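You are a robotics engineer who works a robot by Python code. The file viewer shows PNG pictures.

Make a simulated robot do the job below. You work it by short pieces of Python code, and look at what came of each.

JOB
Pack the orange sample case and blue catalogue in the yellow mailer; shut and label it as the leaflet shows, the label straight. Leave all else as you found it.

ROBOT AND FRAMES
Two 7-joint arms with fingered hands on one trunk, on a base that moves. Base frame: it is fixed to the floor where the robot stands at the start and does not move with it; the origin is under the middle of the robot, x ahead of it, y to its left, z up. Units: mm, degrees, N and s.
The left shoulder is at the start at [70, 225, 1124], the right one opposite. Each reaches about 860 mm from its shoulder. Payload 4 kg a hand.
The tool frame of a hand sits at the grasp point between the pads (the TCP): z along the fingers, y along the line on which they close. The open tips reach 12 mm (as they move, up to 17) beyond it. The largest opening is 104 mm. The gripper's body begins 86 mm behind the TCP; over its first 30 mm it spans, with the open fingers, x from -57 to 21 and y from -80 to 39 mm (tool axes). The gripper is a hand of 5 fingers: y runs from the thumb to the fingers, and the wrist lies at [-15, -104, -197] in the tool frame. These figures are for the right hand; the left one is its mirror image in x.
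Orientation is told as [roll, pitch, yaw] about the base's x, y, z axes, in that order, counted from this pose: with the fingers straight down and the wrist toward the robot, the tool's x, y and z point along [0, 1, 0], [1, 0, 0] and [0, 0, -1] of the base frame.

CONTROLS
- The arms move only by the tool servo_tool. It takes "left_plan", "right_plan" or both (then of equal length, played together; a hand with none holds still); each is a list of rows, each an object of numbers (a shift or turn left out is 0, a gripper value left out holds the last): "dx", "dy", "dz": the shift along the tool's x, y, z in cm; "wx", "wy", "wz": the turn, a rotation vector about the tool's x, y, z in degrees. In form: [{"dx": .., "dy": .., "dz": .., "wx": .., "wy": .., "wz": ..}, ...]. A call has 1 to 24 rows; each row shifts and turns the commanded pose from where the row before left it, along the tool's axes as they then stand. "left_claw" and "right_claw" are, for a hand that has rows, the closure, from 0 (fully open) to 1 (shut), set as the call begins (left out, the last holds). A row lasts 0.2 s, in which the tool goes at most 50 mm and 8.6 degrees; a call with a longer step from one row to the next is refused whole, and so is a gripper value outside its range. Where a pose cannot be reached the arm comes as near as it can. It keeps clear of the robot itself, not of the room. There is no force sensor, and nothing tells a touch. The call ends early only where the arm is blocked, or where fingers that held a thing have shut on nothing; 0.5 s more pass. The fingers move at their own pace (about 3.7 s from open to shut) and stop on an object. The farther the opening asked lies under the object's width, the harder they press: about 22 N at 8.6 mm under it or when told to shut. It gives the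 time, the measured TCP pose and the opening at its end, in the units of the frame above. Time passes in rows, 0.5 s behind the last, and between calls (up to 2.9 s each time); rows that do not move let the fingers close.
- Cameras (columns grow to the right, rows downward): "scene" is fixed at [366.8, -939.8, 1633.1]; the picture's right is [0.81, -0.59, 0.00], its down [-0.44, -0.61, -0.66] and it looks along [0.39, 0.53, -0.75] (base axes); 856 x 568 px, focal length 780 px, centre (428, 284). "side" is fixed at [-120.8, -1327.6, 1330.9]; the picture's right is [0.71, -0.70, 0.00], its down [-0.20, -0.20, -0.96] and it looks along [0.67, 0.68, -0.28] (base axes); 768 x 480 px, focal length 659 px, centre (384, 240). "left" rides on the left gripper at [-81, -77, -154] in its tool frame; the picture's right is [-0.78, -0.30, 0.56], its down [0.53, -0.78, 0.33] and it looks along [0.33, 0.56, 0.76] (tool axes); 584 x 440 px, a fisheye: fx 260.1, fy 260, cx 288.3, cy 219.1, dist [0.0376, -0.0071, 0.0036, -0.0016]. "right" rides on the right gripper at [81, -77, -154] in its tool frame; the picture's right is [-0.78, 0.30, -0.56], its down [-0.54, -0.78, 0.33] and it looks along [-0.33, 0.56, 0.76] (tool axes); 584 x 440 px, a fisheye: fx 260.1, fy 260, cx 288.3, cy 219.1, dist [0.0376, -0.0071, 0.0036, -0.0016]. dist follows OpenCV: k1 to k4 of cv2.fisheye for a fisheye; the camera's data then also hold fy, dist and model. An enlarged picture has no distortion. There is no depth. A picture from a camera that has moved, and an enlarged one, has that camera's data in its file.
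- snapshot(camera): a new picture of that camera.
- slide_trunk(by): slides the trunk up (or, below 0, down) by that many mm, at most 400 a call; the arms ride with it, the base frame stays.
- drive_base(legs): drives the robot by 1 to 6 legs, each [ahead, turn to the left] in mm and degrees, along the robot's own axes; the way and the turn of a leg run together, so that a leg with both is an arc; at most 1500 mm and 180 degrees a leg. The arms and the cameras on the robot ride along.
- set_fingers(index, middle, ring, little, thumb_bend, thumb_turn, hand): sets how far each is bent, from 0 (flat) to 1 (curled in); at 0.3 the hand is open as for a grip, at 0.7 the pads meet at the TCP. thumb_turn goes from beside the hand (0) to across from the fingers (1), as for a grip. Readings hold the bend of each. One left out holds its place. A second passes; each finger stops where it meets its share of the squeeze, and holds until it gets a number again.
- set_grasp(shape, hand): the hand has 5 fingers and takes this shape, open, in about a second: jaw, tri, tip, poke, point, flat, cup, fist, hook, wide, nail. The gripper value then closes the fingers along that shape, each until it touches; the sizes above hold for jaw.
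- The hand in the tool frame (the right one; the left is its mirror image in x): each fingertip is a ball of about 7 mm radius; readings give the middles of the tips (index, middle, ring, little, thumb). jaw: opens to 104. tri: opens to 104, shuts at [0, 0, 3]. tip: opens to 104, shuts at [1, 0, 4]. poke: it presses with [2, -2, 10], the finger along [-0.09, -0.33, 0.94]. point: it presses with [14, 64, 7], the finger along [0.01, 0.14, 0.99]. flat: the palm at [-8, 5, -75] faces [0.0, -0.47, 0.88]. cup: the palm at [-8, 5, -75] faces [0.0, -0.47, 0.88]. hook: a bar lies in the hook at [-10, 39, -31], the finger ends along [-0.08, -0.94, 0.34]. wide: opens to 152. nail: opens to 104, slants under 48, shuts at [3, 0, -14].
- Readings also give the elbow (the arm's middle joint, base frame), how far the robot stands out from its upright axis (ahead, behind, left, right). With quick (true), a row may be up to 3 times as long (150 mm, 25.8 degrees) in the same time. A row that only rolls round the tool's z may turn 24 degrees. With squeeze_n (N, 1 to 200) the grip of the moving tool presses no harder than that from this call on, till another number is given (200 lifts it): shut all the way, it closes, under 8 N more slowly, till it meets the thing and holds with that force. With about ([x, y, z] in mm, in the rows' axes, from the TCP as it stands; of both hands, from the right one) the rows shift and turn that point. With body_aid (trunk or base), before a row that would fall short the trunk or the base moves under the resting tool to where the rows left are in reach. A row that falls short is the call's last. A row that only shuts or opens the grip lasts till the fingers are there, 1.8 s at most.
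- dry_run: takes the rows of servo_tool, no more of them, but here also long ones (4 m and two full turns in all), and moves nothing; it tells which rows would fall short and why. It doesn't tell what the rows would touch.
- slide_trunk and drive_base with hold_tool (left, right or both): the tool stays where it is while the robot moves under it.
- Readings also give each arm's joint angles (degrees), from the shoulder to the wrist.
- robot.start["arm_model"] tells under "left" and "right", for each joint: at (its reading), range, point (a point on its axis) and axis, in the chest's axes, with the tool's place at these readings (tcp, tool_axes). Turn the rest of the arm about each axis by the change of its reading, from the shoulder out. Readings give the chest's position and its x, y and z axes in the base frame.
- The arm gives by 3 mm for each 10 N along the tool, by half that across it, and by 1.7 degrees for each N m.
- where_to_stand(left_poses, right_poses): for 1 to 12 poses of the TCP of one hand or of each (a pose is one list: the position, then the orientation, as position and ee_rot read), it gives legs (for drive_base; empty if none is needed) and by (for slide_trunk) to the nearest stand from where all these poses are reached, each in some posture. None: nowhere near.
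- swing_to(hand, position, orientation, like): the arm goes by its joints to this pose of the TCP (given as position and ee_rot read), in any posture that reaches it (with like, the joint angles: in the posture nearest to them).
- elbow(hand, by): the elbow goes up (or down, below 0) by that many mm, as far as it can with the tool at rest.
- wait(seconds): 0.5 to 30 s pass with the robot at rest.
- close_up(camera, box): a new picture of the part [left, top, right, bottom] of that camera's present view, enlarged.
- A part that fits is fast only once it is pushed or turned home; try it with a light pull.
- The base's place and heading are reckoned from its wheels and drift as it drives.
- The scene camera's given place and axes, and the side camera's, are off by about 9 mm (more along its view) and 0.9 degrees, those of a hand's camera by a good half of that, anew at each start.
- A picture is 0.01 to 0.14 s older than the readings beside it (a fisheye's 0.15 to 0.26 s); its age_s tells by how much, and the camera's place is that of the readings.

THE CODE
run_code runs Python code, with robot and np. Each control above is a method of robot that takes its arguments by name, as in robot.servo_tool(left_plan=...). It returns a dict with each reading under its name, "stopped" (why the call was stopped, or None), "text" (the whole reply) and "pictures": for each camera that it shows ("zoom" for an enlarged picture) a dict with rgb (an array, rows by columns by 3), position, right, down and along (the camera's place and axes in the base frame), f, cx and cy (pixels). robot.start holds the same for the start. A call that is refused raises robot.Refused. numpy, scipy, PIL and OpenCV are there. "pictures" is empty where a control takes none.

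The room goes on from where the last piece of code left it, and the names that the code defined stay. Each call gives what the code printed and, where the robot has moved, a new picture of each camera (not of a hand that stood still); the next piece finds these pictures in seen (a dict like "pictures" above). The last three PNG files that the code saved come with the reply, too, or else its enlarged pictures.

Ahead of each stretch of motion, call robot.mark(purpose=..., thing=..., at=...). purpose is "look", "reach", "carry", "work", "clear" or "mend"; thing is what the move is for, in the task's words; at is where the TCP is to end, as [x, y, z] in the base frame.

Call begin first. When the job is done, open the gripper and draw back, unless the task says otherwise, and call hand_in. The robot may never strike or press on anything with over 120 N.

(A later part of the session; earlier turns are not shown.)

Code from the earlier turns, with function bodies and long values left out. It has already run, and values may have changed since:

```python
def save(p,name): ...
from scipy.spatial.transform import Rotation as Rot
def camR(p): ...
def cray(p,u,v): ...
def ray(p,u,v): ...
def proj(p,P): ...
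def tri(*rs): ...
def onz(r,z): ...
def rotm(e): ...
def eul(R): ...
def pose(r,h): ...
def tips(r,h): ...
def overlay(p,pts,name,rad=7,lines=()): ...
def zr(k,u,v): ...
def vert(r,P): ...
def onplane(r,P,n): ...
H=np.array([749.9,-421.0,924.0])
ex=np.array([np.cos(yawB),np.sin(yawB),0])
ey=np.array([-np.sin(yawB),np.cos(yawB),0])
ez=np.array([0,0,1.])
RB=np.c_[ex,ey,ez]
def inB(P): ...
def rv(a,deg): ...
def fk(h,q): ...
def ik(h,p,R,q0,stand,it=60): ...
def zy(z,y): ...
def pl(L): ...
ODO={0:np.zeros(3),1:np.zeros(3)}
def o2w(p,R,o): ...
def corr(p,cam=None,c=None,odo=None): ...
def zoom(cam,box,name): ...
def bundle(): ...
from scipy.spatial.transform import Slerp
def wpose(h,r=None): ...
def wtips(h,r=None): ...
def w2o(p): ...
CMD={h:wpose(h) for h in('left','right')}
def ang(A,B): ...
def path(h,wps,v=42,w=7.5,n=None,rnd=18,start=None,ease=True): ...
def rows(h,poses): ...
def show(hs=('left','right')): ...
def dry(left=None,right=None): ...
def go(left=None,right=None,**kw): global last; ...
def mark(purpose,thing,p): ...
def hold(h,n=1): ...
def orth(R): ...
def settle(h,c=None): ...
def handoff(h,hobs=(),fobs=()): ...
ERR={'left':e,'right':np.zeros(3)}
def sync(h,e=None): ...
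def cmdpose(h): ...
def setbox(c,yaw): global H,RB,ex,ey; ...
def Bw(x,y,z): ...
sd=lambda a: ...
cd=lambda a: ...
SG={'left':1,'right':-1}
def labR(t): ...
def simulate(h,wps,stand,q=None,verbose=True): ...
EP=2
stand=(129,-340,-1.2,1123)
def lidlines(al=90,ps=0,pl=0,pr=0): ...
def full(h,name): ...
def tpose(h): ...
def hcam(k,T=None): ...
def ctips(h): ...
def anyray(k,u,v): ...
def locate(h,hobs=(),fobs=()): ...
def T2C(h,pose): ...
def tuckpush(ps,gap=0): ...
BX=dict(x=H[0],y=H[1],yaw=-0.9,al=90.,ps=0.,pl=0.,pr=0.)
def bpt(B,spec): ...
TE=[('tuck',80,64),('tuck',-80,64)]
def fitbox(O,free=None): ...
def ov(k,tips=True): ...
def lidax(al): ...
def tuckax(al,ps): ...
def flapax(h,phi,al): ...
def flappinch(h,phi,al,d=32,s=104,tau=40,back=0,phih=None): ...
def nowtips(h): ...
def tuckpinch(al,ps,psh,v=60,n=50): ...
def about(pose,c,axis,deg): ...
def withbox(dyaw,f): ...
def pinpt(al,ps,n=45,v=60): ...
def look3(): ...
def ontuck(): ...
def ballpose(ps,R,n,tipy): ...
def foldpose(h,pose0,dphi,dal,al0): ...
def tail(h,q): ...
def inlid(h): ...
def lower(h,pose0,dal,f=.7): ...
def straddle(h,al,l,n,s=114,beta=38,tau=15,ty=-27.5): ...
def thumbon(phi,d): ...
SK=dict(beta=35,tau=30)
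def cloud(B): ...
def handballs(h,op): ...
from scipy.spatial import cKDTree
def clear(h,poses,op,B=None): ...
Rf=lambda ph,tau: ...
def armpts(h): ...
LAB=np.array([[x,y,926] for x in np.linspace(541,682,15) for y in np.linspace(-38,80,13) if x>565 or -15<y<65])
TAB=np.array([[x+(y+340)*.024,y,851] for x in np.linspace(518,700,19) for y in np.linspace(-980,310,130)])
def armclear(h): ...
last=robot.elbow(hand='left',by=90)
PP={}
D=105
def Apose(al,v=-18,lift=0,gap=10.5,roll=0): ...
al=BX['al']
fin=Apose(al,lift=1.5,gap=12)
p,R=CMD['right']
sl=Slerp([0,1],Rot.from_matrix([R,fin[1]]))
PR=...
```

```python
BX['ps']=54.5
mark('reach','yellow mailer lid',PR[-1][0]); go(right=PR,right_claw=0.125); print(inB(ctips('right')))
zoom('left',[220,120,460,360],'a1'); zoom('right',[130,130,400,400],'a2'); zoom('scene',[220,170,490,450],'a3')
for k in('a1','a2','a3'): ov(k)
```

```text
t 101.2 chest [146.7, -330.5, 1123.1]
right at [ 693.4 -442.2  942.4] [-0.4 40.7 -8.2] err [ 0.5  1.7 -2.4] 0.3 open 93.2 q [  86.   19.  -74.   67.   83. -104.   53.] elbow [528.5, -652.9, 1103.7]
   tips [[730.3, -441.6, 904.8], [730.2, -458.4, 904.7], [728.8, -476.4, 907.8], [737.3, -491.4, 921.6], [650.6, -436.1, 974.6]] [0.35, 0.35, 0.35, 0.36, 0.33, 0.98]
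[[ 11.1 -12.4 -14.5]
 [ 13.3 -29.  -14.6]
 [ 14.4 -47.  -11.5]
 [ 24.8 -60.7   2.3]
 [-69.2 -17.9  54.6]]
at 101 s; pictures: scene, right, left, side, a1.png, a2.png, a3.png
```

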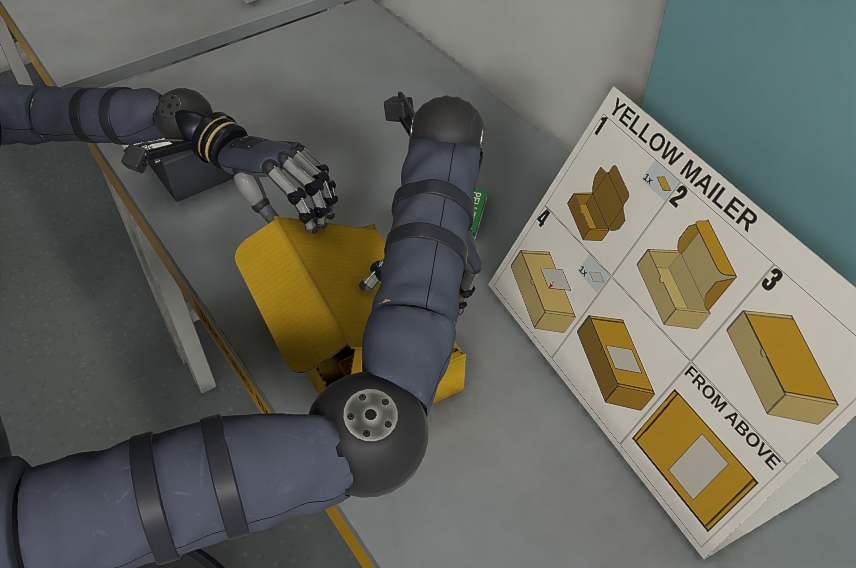

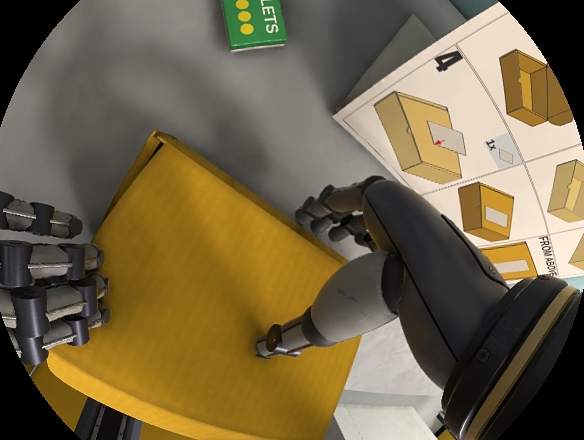

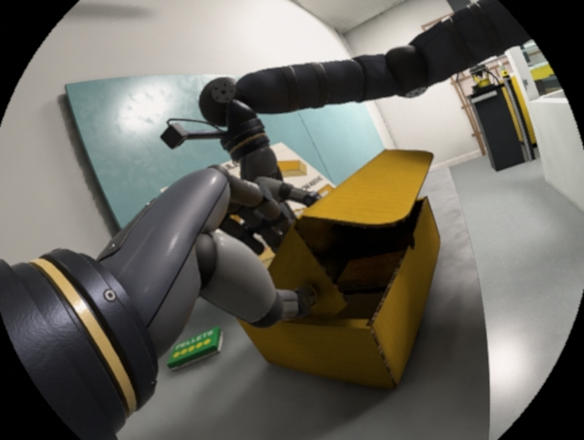

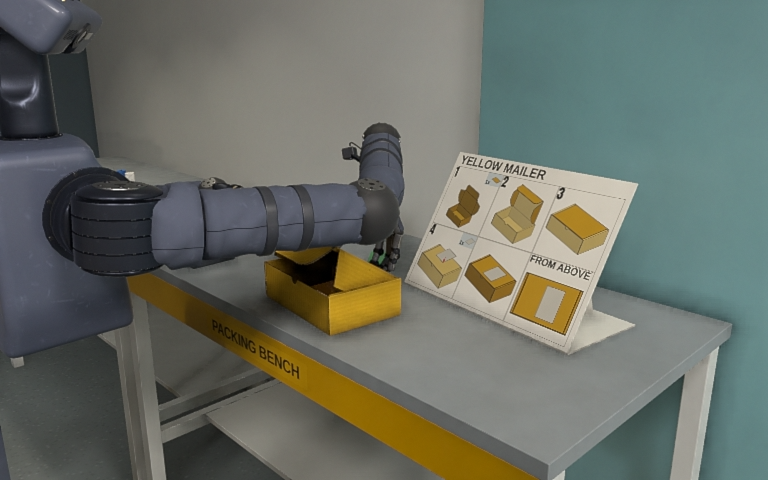

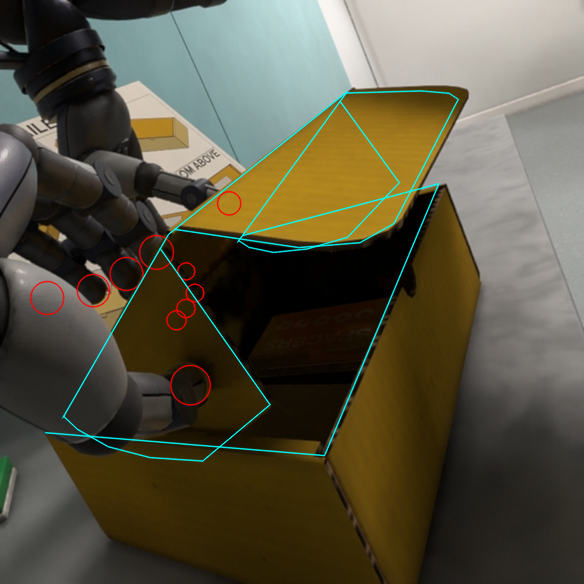

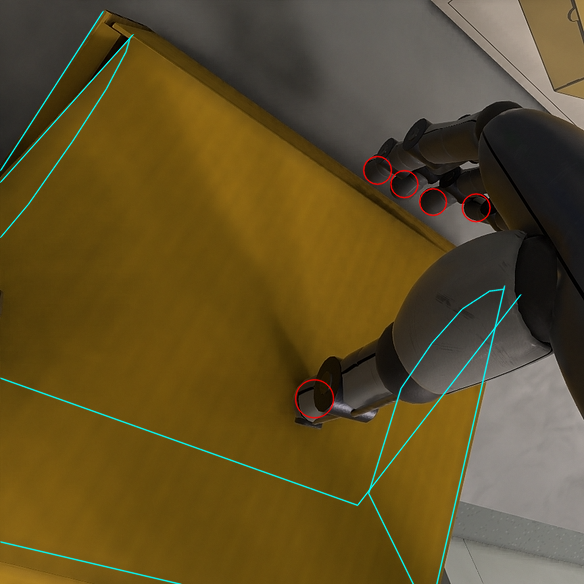

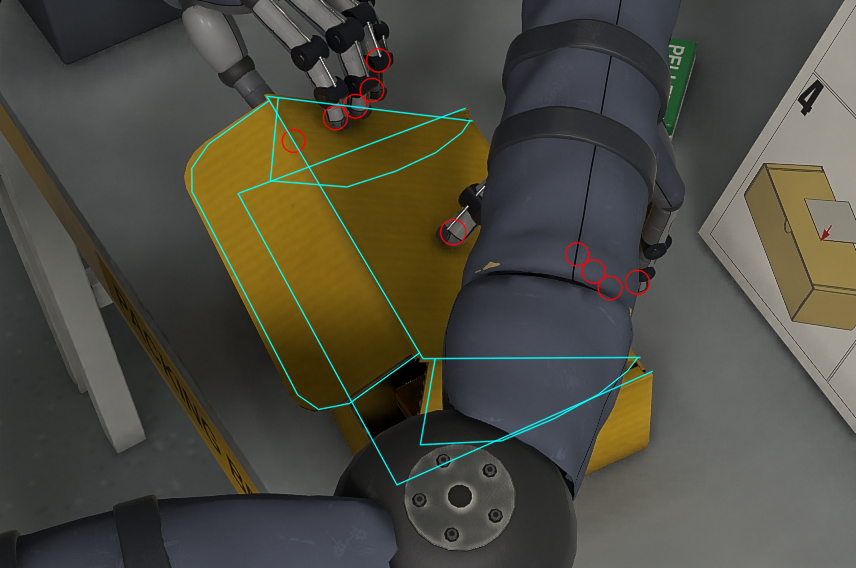

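```python
RBp=RB@rotm([0,-53,-12]); SHUT=np.array([[-6,7,4],[11,7,4],[27,8,0],[42,10,-12],[0,-8,3.]])
def Bpose(al,ps,n=40,gap=0,v=-28,R=None):
    R=RBp if R is None else R; t,no=tuckax(al,ps); ext=(SHUT@R.T@-no).max()+7.2+2.0
    c=R@[0,0,3.5]; P=H+lidax(al)[0]*150.5+ey*v+n*t+(ext+gap)*no-(c@t)*t
    return T2C('left',(P,R))
al=BX['al']; fin=Bpose(al,54.5,n=42,gap=8); p,R=CMD['left']; sl=Slerp([0,1],Rot.from_matrix([R,RBp])); print(ang(R,RBp))
PL=path('left',[(p+14*ey+30*ez,sl(.03).as_matrix()),(Bw(-135,110,135),sl(.3).as_matrix()),(Bw(-170,20,125),sl(.85).as_matrix()),fin],rnd=10)
print(len(PL),clear('left',PL,40),clear('left',PL,0))
print([int(np.linalg.norm(p+R@[15,-104,-197]-[204,-116,1123])) for p,R in PL])
more=[Bpose(al,80,39),Bpose(al,106,36),Bpose(18,104,34)]
dry(left=PL+more); simulate('left',PL[2::3]+more,stand);
```

```text
54.895976899119724
11 [8, 15, 15, 32, 32, 32, 33, 34, 22, 7, 1] [-5, 7, 19, 39, 41, 42, 43, 44, 32, 17, 11]
[402, 386, 343, 302, 270, 244, 229, 226, 242, 265, 277]
left hand would fall short: row 7, 8, 9, 10 (row 7: joint 4 at its end (1 is at the shoulder); short by 10.0 mm and 3.0 degrees; another posture of the arm reaches the last pose; with body_aid the robot looks for a place from which the rows are in reach)
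left fingertips at the last pose, as now bent (base frame): [[589.0, -438.0, 958.0], [595.0, -422.0, 958.0], [598.0, -406.0, 960.0], [595.0, -389.0, 969.0], [559.0, -421.0, 915.0]]
   left [ 621. -299. 1034.] e 0 [ 72.  62. -76. 122. 107. -10. -17.] elb [ 374.  163. 1075.] wr [ 545.  -96. 1089.]
   left [ 585. -338. 1054.] e 0 [ 46.  44. -48. 142.  19. -51.  52.] elb [396.  99. 962.] wr [ 440. -174. 1103.]
   left [ 554. -401. 1034.] e 20 [ 42.  15. -67. 143. -24. -86.  51.] elb [425. -54. 886.] wr [ 362. -293. 1073.]
   left [ 557. -435.  984.] e 0 [ 36.  10. -76. 133. -40. -84.  57.] elb [403. -82. 861.] wr [ 355. -345. 1019.]
   left [ 567. -436.  975.] e 0 [ 36.  11. -75. 131. -40. -82.  58.] elb [402. -76. 862.] wr [ 365. -347. 1011.]
   left [ 557. -435.  939.] e 0 [ 33.  14. -79. 129. -46. -79.  63.] elb [383. -62. 851.] wr [ 355. -345.  975.]
at 101 s; pictures: scene, side
```

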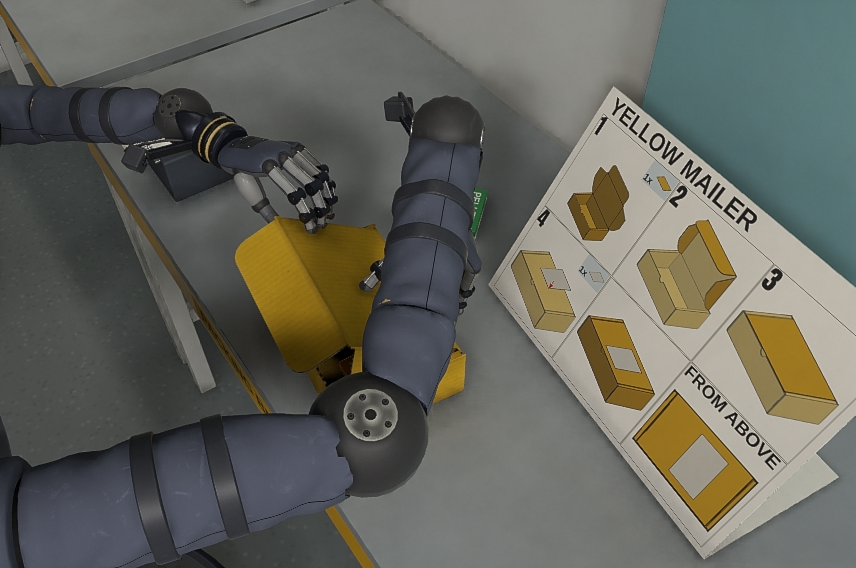

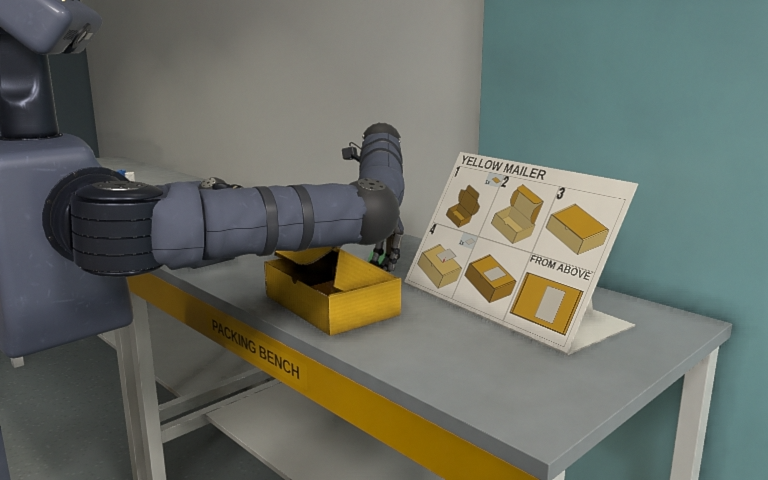

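```python
RBp=RB@rotm([0,-49,-12]); fin=Bpose(al,54.5,n=42,gap=8); Rm=RB@rotm([0,-34,-24]); sl=Slerp([0,1],Rot.from_matrix([R:=CMD['left'][1],Rm])); p=CMD['left'][0]
PL=path('left',[(p+16*ey+30*ez,sl(.03).as_matrix()),(Bw(-108,105,135),sl(.3).as_matrix()),(Bw(-142,-5,128),Rm),fin],rnd=10,v=36)
print(len(PL),clear('left',PL,40),clear('left',PL,0)); print([int(np.linalg.norm(p+R@[15,-104,-197]-[204,-116,1123])) for p,R in PL])
more=[Bpose(al,80,39),Bpose(al,106,36),Bpose(18,104,34)]
if 'every row' in dry(left=PL+more):
    mark('reach','yellow mailer tuck flap',PL[-1][0]); go(left=PL,left_claw=0.98); armclear('left'); nowtips('left')
    zoom('left',[200,120,500,420],'a1'); zoom('side',[240,220,420,340],'a2'); zoom('scene',[180,170,470,450],'a3')
    for k in('a1','a2','a3'): ov(k)
```

```text
11 [7, 16, 19, 27, 27, 29, 32, 27, 15, 6, 2] [-5, 8, 30, 41, 38, 37, 37, 33, 22, 14, 10]
[403, 393, 360, 329, 302, 285, 282, 277, 269, 272, 276]
every row is in reach
left fingertips at the last pose, as now bent (base frame): [[590.0, -438.0, 957.0], [596.0, -422.0, 957.0], [599.0, -407.0, 959.0], [596.0, -390.0, 969.0], [557.0, -420.0, 916.0]]
t 104.1 chest [146.5, -330.7, 1123.5]
left at [ 546.4 -433.8 1009.5] [ -0.3 -49.  -20. ] err [ 1.9 -0.8  0.5] 0.2 open 1.9 q [  73.    9.  -94.  136.  -15. -108.   84.] elbow [534.9, -78.1, 1024.1]
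   tips [[552.7, -443.3, 1013.5], [557.9, -426.8, 1013.0], [561.9, -411.0, 1016.4], [559.2, -392.9, 1024.9], [543.4, -432.2, 1000.7]] [0.68, 0.69, 0.69, 0.69, 0.69, 1.0]
left elbow [ 520.  -88. 1025.] wrist [ 348. -344. 1060.] axis to printer/table/box [122, 174, 166]
left tips now [[-6.2, 9.2, 4.6], [10.9, 7.9, 4.6], [27.0, 9.2, 1.4], [43.0, 11.0, -11.6], [-0.2, -9.0, 3.4]]
at 104 s; pictures: scene, left, side, a1.png, a2.png, a3.png
```

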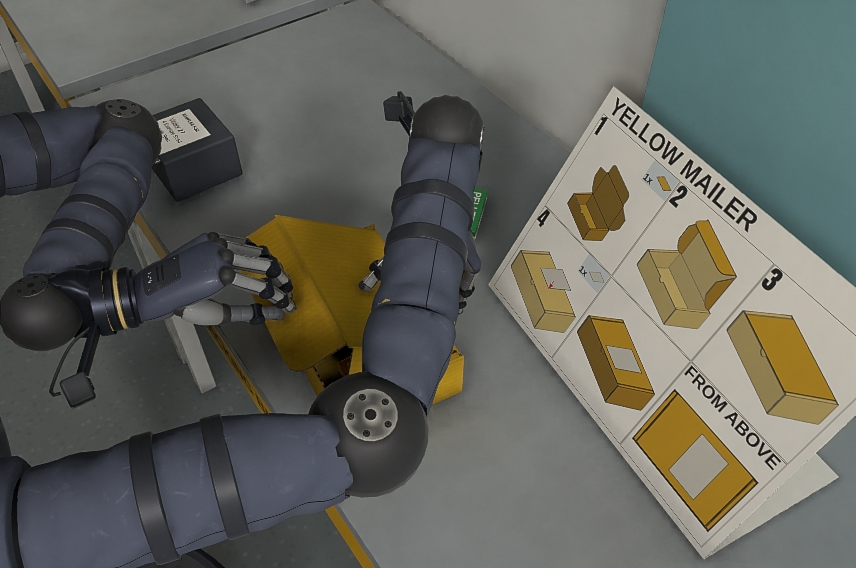

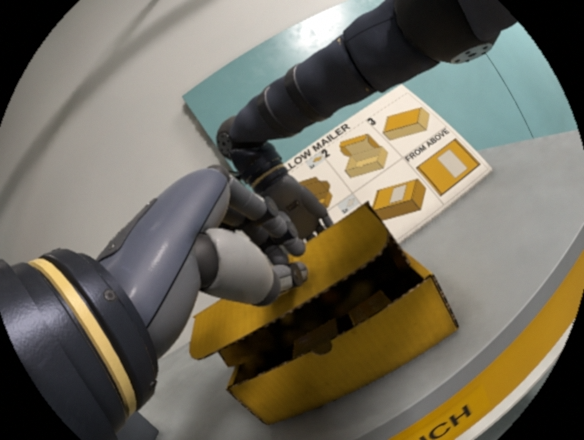

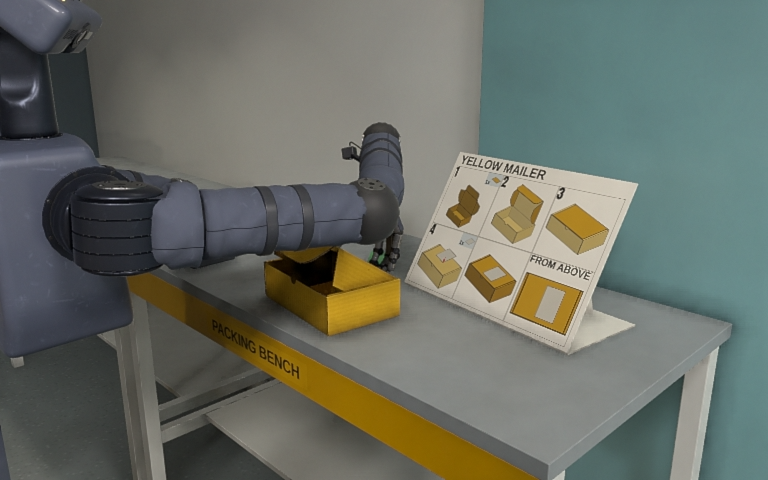

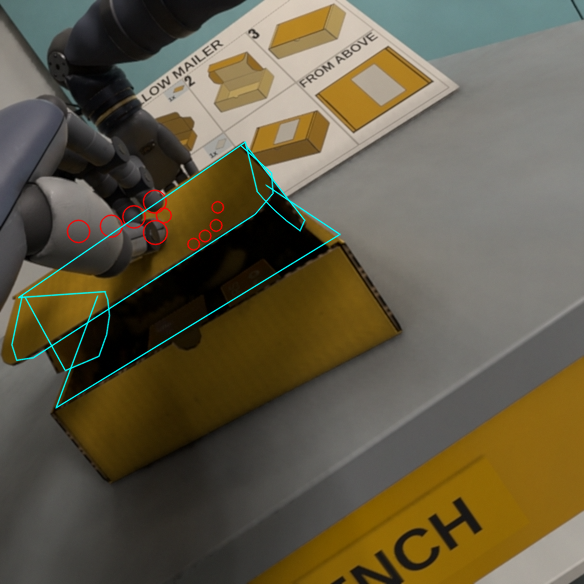

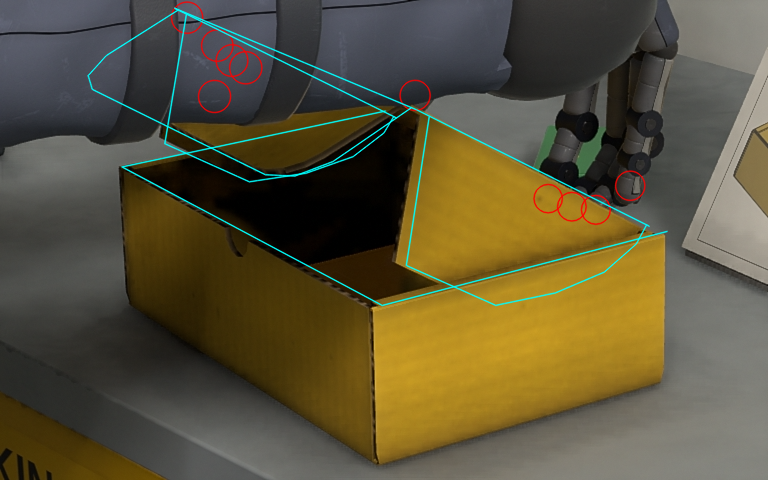

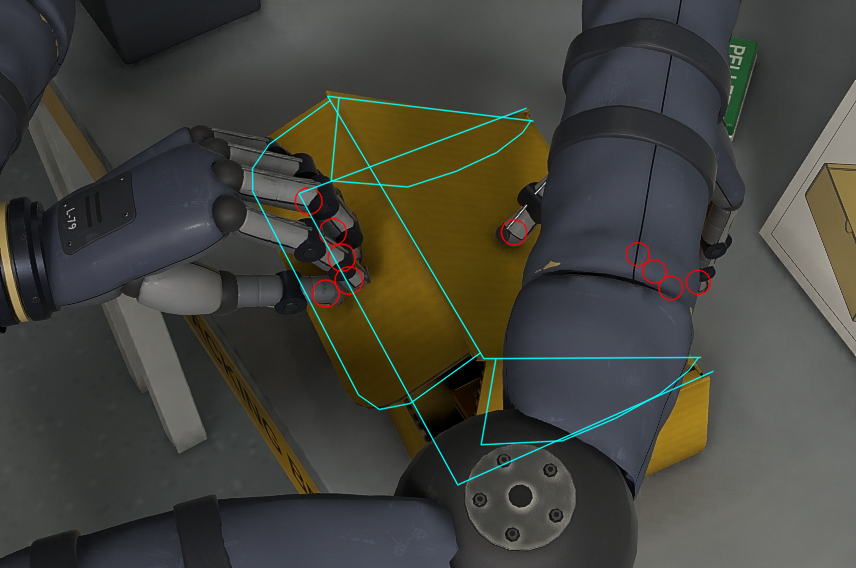

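```python
fitbox([('TL','a3',327,91),('TR','a3',477,351),('BR','a3',710,376),('BL','a3',525,110),('RC','a3',476,444),('FL','a2',120,168),('FR','a2',373,307),('FRb','a2',378,463),('BR','a2',665,233),('RC','a2',396,262),(TE,'a2',220,153)],free=['x','y','yaw','al','ps'])
al=BX['al']
PL=[Bpose(al,ps,n) for ps,n in((56,42),(66,41),(78,40),(90,38.5),(100,37),(107,36.3),(109,36))]
mark('work','yellow mailer tuck flap',PL[-1][0]); go(left=PL); armclear('left'); print(last['left_fingertips'],last['right_fingertips'])
BX['ps']=107
zoom('left',[200,120,500,420],'a1'); zoom('side',[240,220,420,340],'a2'); zoom('scene',[180,170,470,450],'a3')
for k in('a1','a2','a3'): ov(k)
```

```text
{'x': 722.5, 'y': -428.0, 'yaw': -8.8, 'al': 33.4, 'ps': 59.3, 'pl': 88.5, 'pr': 88.5} [1.  2.2 1.4 0.3 1.  0.8 0.5 0.6 1.7 1.6 0. ]
t 106.0 chest [144.0, -330.6, 1123.4]
left at [ 566.6 -437.7  980.7] [  0.1 -49.  -20.2] err [-0.4 -2.1  3.1] 0.1 open 0.3 q [  71.   12.  -98.  132.  -18. -102.   87.] elbow [530.3, -65.0, 1014.2]
   tips [[571.1, -445.8, 984.2], [576.0, -429.2, 982.9], [580.6, -413.5, 986.7], [579.3, -396.8, 996.3], [563.6, -436.1, 971.9]] [0.68, 0.71, 0.7, 0.69, 0.7, 1.0]
left elbow [ 513.  -74. 1015.] wrist [ 366. -348. 1029.] axis to printer/table/box [112, 164, 159]
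[[-6.1, 7.2, 3.0], [11.2, 5.5, 3.0], [27.5, 7.7, -0.3], [42.8, 10.3, -11.8], [0.5, -8.9, 3.2]] [[6.7, 53.2, 3.6], [-10.8, 53.9, 3.4], [-28.2, 48.7, 0.7], [-42.1, 45.1, -12.7], [0.2, -51.6, 3.2]]
at 106 s; pictures: scene, left, side, a1.png, a2.png, a3.png
```

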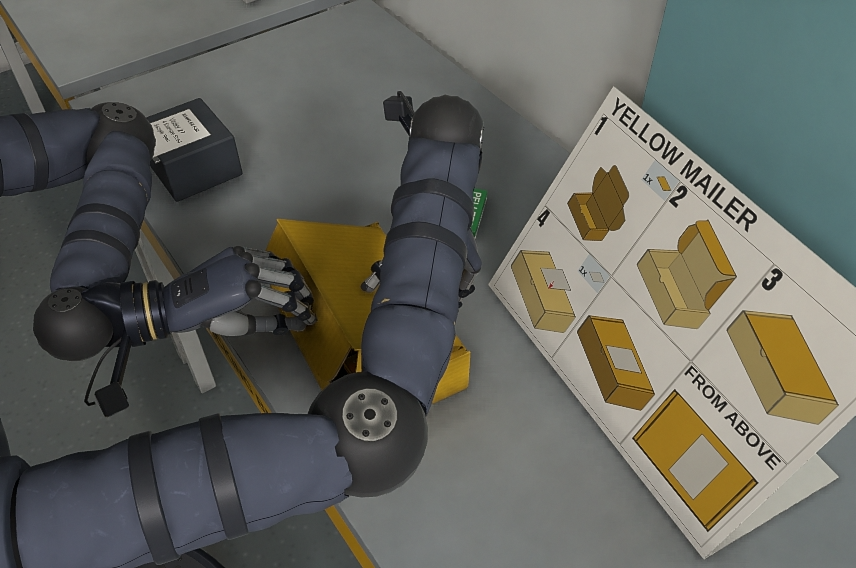

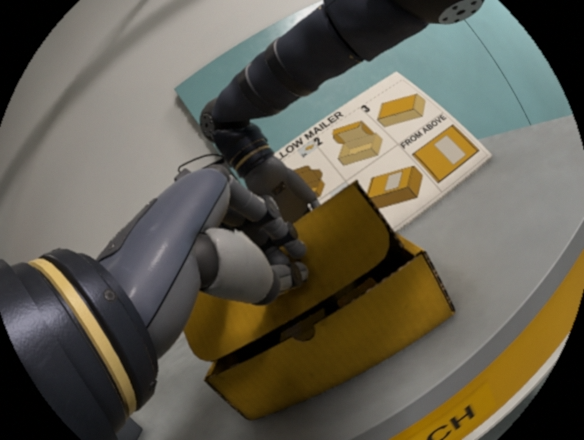

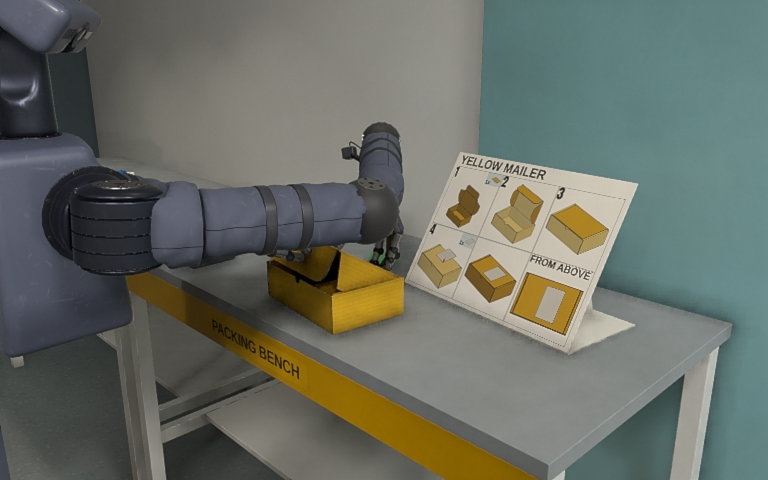

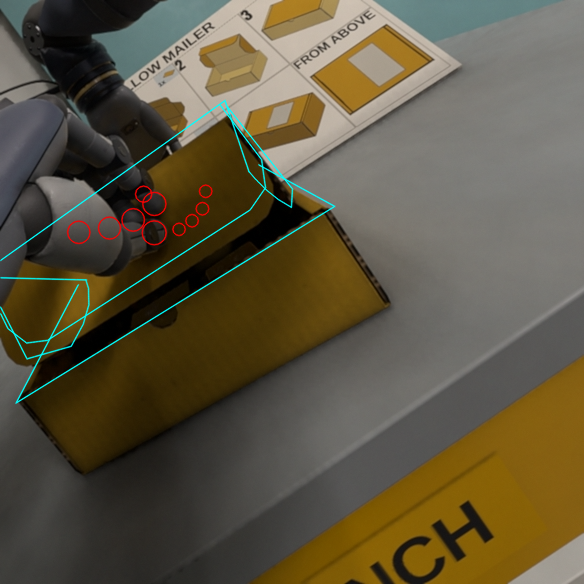

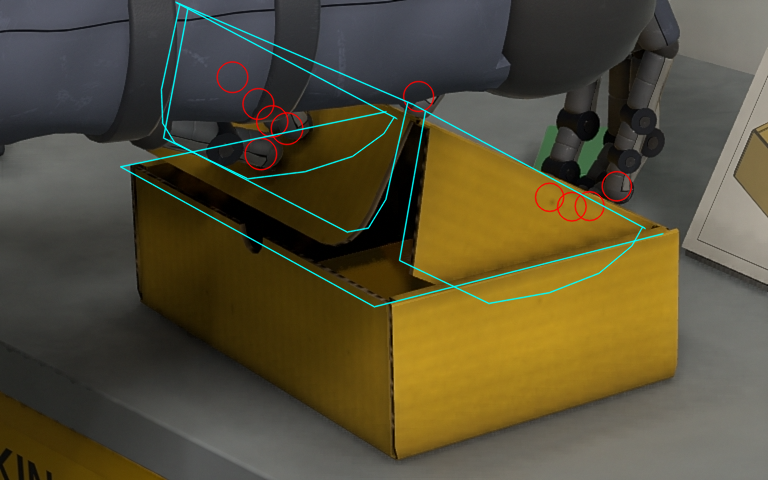

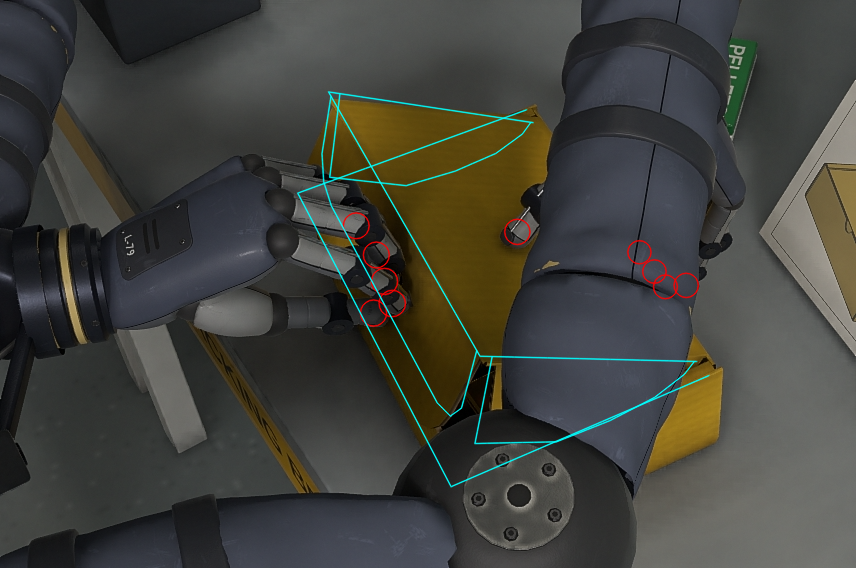

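```python
def tipinfo():
    q=inB(bpt(BX,('tuck',0,64))); print('tuck tip',q,'radius',round(np.hypot(q[0],q[2]),1))
    t,no=tuckax(BX['al'],BX['ps']); c=H+lidax(BX['al'])[0]*149.5; print('L on tuck',((ctips('left')-c)@np.c_[t,ey,no]).round(1).tolist())
    u,n=lidax(BX['al']); print('R',inB(ctips('right')).round(1).tolist(),'thumb on lid',(ctips('right')[4]-H)@np.c_[u,-n])
fitbox([('TL','a3',331,98),('TR','a3',481,360),('BR','a3',723,369),('BL','a3',535,104),('FL','a2',131,166),('FR','a2',391,302),('FRb','a2',395,458),('BR','a2',679,230),('RC','a2',413,273),('TR','a2',418,116),(TE,'a2',220,188),(TE,'a2',310,236)],free=['x','y','yaw','al','ps']); tipinfo()
zoom('side',[290,240,380,300],'b1'); ov('b1',False); zoom('right',[30,100,330,440],'b2')
```

```text
{'x': 730.2, 'y': -427.9, 'yaw': -8.5, 'al': 29.9, 'ps': 84.7, 'pl': 88.5, 'pr': 88.5} [1.9 2.6 2.1 0.8 1.4 0.5 0.8 2.4 0.6 1.5 0.7 1.1]
tuck tip [-166.5   -0.    22.3] radius 168.0
L on tuck [[27.7, -35.7, 9.7], [27.4, -18.5, 7.0], [23.0, -2.3, 7.4], [17.4, 14.0, 16.0], [42.9, -27.1, 9.9]]
R [[7.2, -11.2, -14.4], [8.0, -28.7, -14.6], [5.9, -46.1, -9.1], [11.9, -59.9, 3.5], [-72.5, -18.0, 53.6]] thumb on lid [89.6 10.3]
at 106 s; pictures: b1.png, b2.png
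```

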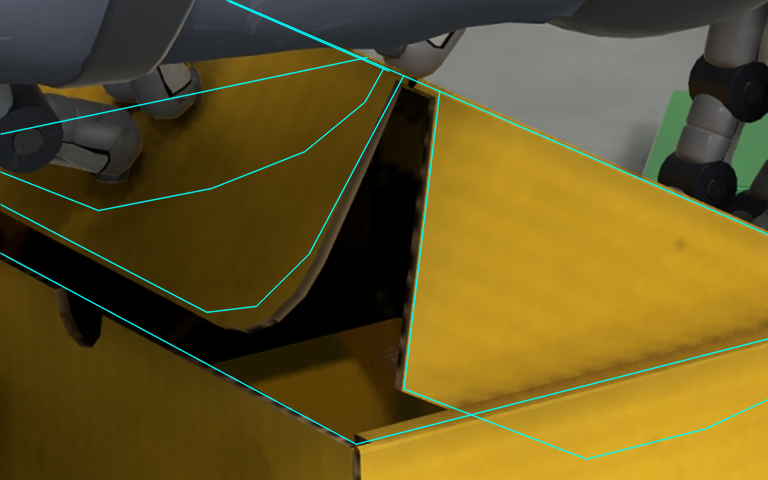

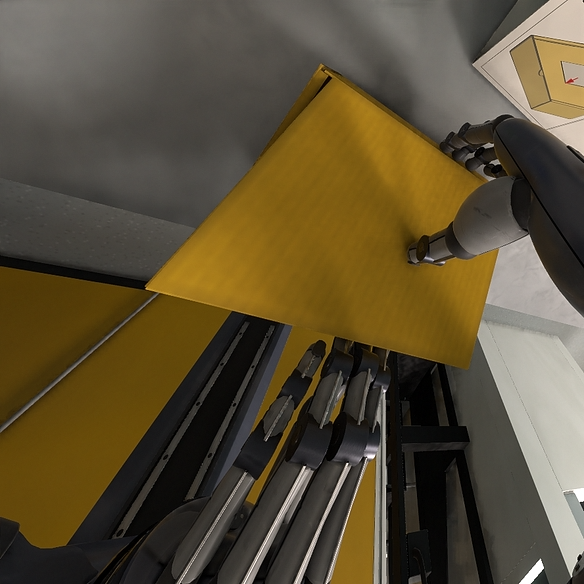

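```python
TS=[('tuck',-102,0),('tuck',-102,43)]
fitbox([(TS,'b1',361,178),(TS,'b1',324,252)],free=['ps']); tipinfo()
al=BX['al']; R1=RB@rotm([0,-61,-10]); sl=Slerp([0,1],Rot.from_matrix([RBp,R1])); ps0=BX['ps']
b=Bpose(al,ps0,35); off=CMD['left'][0]-b[0]; print(off,off@tuckax(al,ps0)[1])
g0=off@tuckax(al,ps0)[1]; offr=off-g0*tuckax(al,ps0)[1]
PL=[]
for k in(.15,.42,.7,.92,1):
    q=Bpose(al,ps0+(107-ps0)*k,35+3*k,gap=g0-1.0*k,R=sl(k).as_matrix()); PL.append((q[0]+offr*(1-k),q[1]))
print(PL[-1][0]-CMD['left'][0]); RBp=R1
if 'every row' in dry(left=PL):
    mark('work','yellow mailer tuck flap',PL[-1][0]); go(left=PL); armclear('left'); BX['ps']=107
    zoom('left',[200,120,500,420],'a1'); zoom('side',[240,220,420,340],'a2'); zoom('side',[290,240,380,300],'b1')
    for k in('a1','a2','b1'): ov(k,k!='b1')
```

```text
{'x': 730.2, 'y': -427.9, 'yaw': -8.5, 'al': 29.9, 'ps': 91.1, 'pl': 88.5, 'pr': 88.5} [0.8 0.4]
tuck tip [-160.4   -0.    18.5] radius 161.5
L on tuck [[26.4, -35.7, 12.8], [26.4, -18.5, 10.1], [22.0, -2.3, 10.0], [15.5, 14.0, 17.8], [41.5, -27.1, 14.6]]
R [[7.2, -11.2, -14.4], [8.0, -28.7, -14.6], [5.9, -46.1, -9.1], [11.9, -59.9, 3.5], [-72.5, -18.0, 53.6]] thumb on lid [89.6 10.3]
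[ 2.1 -0.6  1.1] -1.3501405548827021
[  6.4  -0.6 -11.9]
every row is in reach
left fingertips at the last pose, as now bent (base frame): [[595.0, -435.0, 971.0], [598.0, -418.0, 969.0], [602.0, -402.0, 973.0], [598.0, -385.0, 981.0], [588.0, -427.0, 956.0]]
t 107.5 chest [143.8, -330.6, 1123.3]
left at [ 570.3 -435.   966.9] [  0.6 -61.1 -19.2] err [-3.1  1.3  1.2] 0.3 open 0.3 q [  63.   13. -102.  127.  -40.  -99.   86.] elbow [508.4, -57.2, 971.1]
   tips [[574.2, -442.8, 971.7], [581.7, -427.3, 973.1], [584.6, -410.2, 975.1], [578.9, -392.8, 981.8], [569.1, -434.0, 957.6]] [0.68, 0.68, 0.68, 0.69, 0.7, 1.0]
left elbow [492. -67. 971.] wrist [ 363. -350.  971.] axis to printer/table/box [88, 123, 189]
at 108 s; pictures: scene, right, left, side, a1.png, a2.png, b1.png
```

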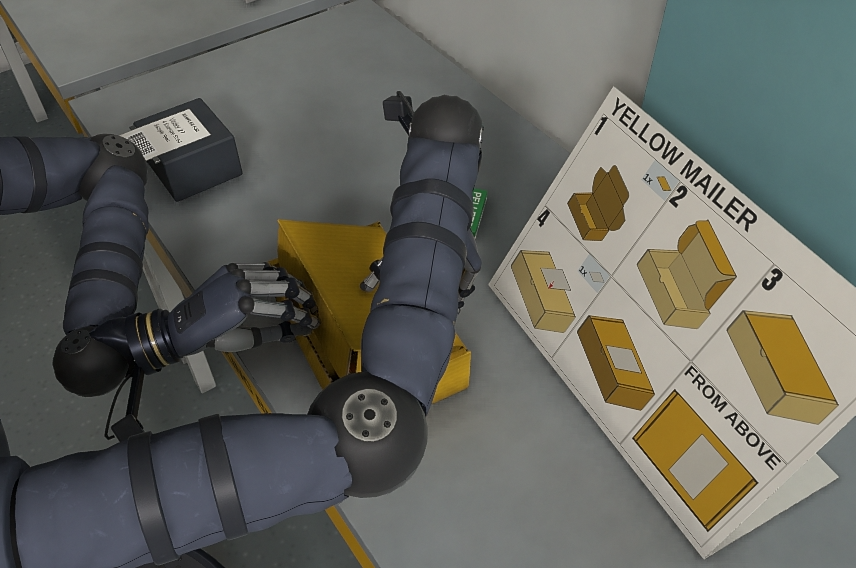

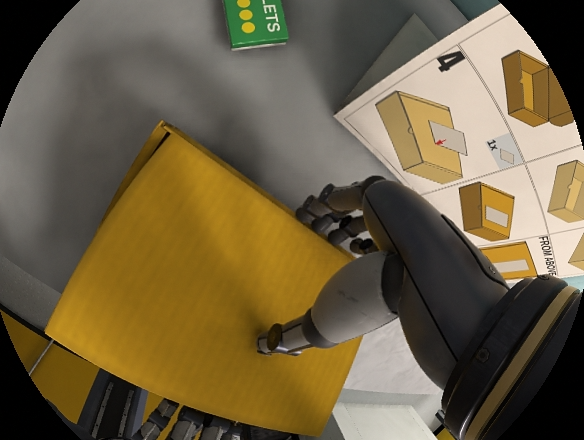

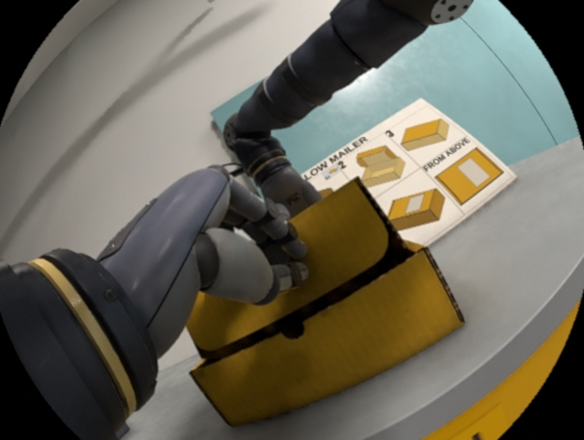

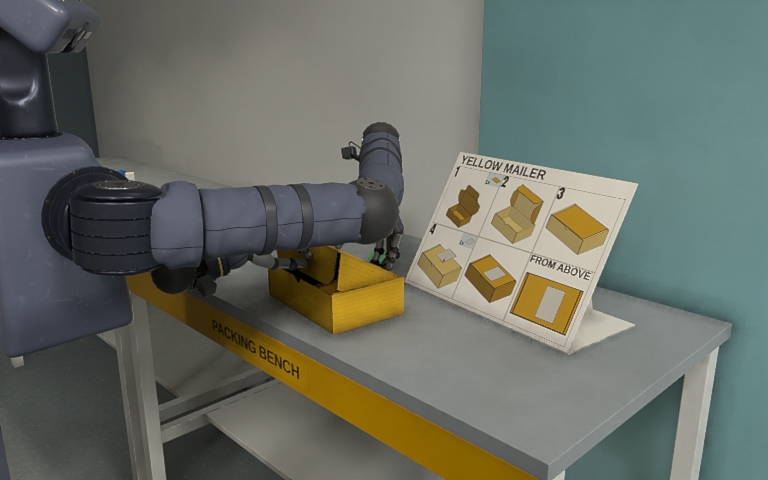

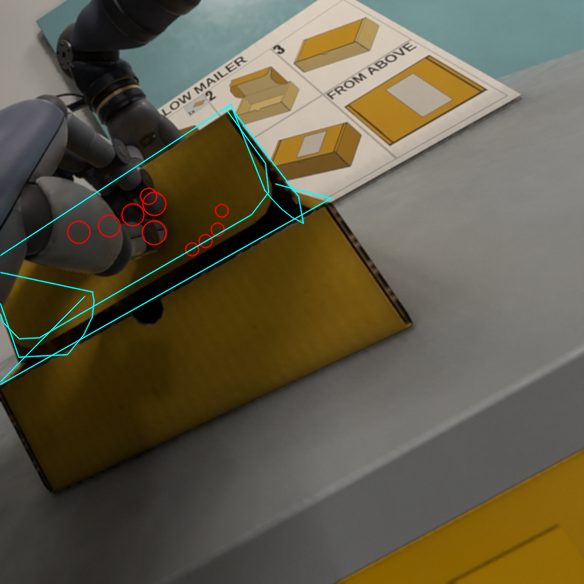

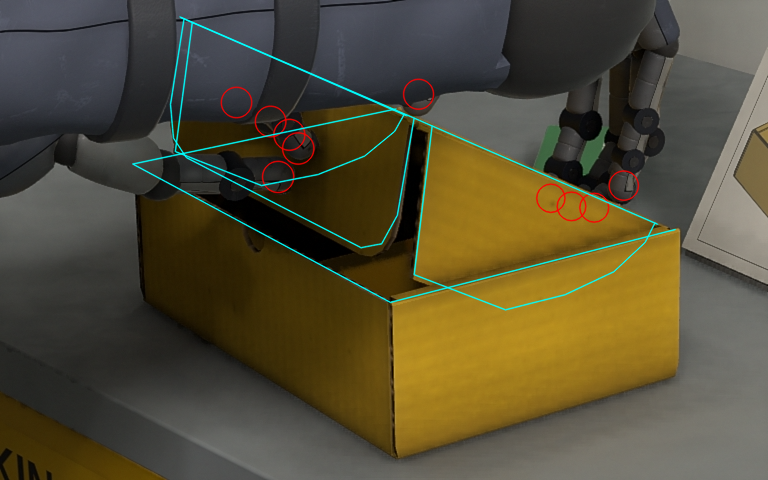

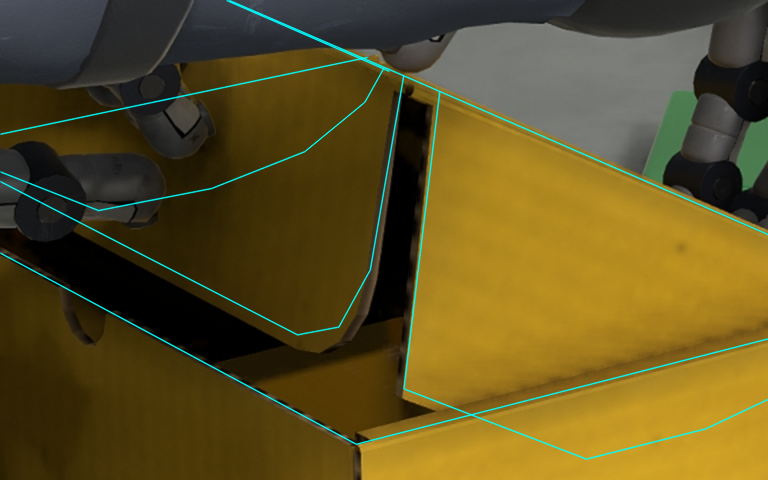

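```python
BX.update(al=29.0,ps=106.5)
TRt=np.array([[6,53.5,3.6],[-11,53.5,3.6],[0,-51.8,3.2]]); pR0=tpose('right'); W=pR0[0]+TRt@pR0[1].T; Fc=W[:2].mean(0)
from scipy.optimize import brentq
def Rlid(al,off=8.3):
    u,n=lidax(al); f=lambda a:(Fc+rv(ey,a)@(W[2]-Fc)-H)@-n-off
    a=brentq(f,-50,10); return T2C('right',about(pR0,Fc,ey,a))
als=(28.3,26.5,24.3,22.2,21)
PR=[Rlid(a) for a in als]; PL=[]
p,R=tpose('left'); c=p+R@[0,4,3.5]; rad=(c-H)-ey*((c-H)@ey); rad/=np.linalg.norm(rad)
for a in als:
    c2=H+rv(ey,a-29)@(c-1.3*rad-H); PL.append((CMD['left'][0]+c2-c,CMD['left'][1]))
print(PL[-1][0]-CMD['left'][0],eul(PR[-1][1]))
if 'every row' in dry(left=PL,right=PR):
    mark('work','yellow mailer lid',PR[-1][0]); go(left=PL,right=PR); armclear('left'); BX.update(al=21,ps=108)
    zoom('left',[200,120,500,420],'a1'); zoom('side',[240,220,420,340],'a2'); zoom('side',[290,245,380,305],'b1')
    for k in('a2',): ov(k,False)
```

```text
[ -3.4   0.5 -21.2] [-0.4 31.3 -8.3]
every row is in reach
left fingertips at the last pose, as now bent (base frame): [[592.0, -435.0, 949.0], [599.0, -419.0, 951.0], [600.0, -402.0, 952.0], [595.0, -384.0, 960.0], [585.0, -426.0, 935.0]]
right fingertips at the last pose, as now bent (base frame): [[748.0, -433.0, 908.0], [746.0, -450.0, 908.0], [744.0, -467.0, 912.0], [747.0, -481.0, 926.0], [657.0, -426.0, 963.0]]
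t 109.0 chest [144.4, -330.7, 1123.3]
left at [ 566.8 -434.9  945.2] [  0.6 -60.9 -19.1] err [-3.3  0.9  0.7] 0.3 open 0.0 q [  60.   13. -105.  125.  -44.  -98.   88.] elbow [501.9, -58.0, 959.0]
   tips [[570.7, -442.7, 950.0], [576.7, -426.3, 949.7], [580.2, -411.0, 951.8], [575.4, -392.7, 960.2], [565.6, -433.9, 935.9]] [0.68, 0.7, 0.69, 0.69, 0.7, 1.0]
right at [ 688.8 -443.2  938.4] [-0.3 31.3 -8.3] err [ 1.2 -0.1  0. ] 0.1 open 90.4 q [ 85.  24. -75.  79.  78. -99.  60.] elbow [516.2, -680.7, 1099.6]
   tips [[733.0, -444.2, 907.5], [730.8, -460.5, 908.2], [730.7, -477.3, 910.4], [735.7, -493.2, 925.5], [642.0, -436.6, 964.4]] [0.35, 0.35, 0.35, 0.36, 0.35, 0.98]
left elbow [485. -66. 957.] wrist [ 361. -351.  948.] axis to printer/table/box [86, 113, 192]
at 109 s; pictures: scene, right, left, side, a1.png, b1.png, a2.png
```

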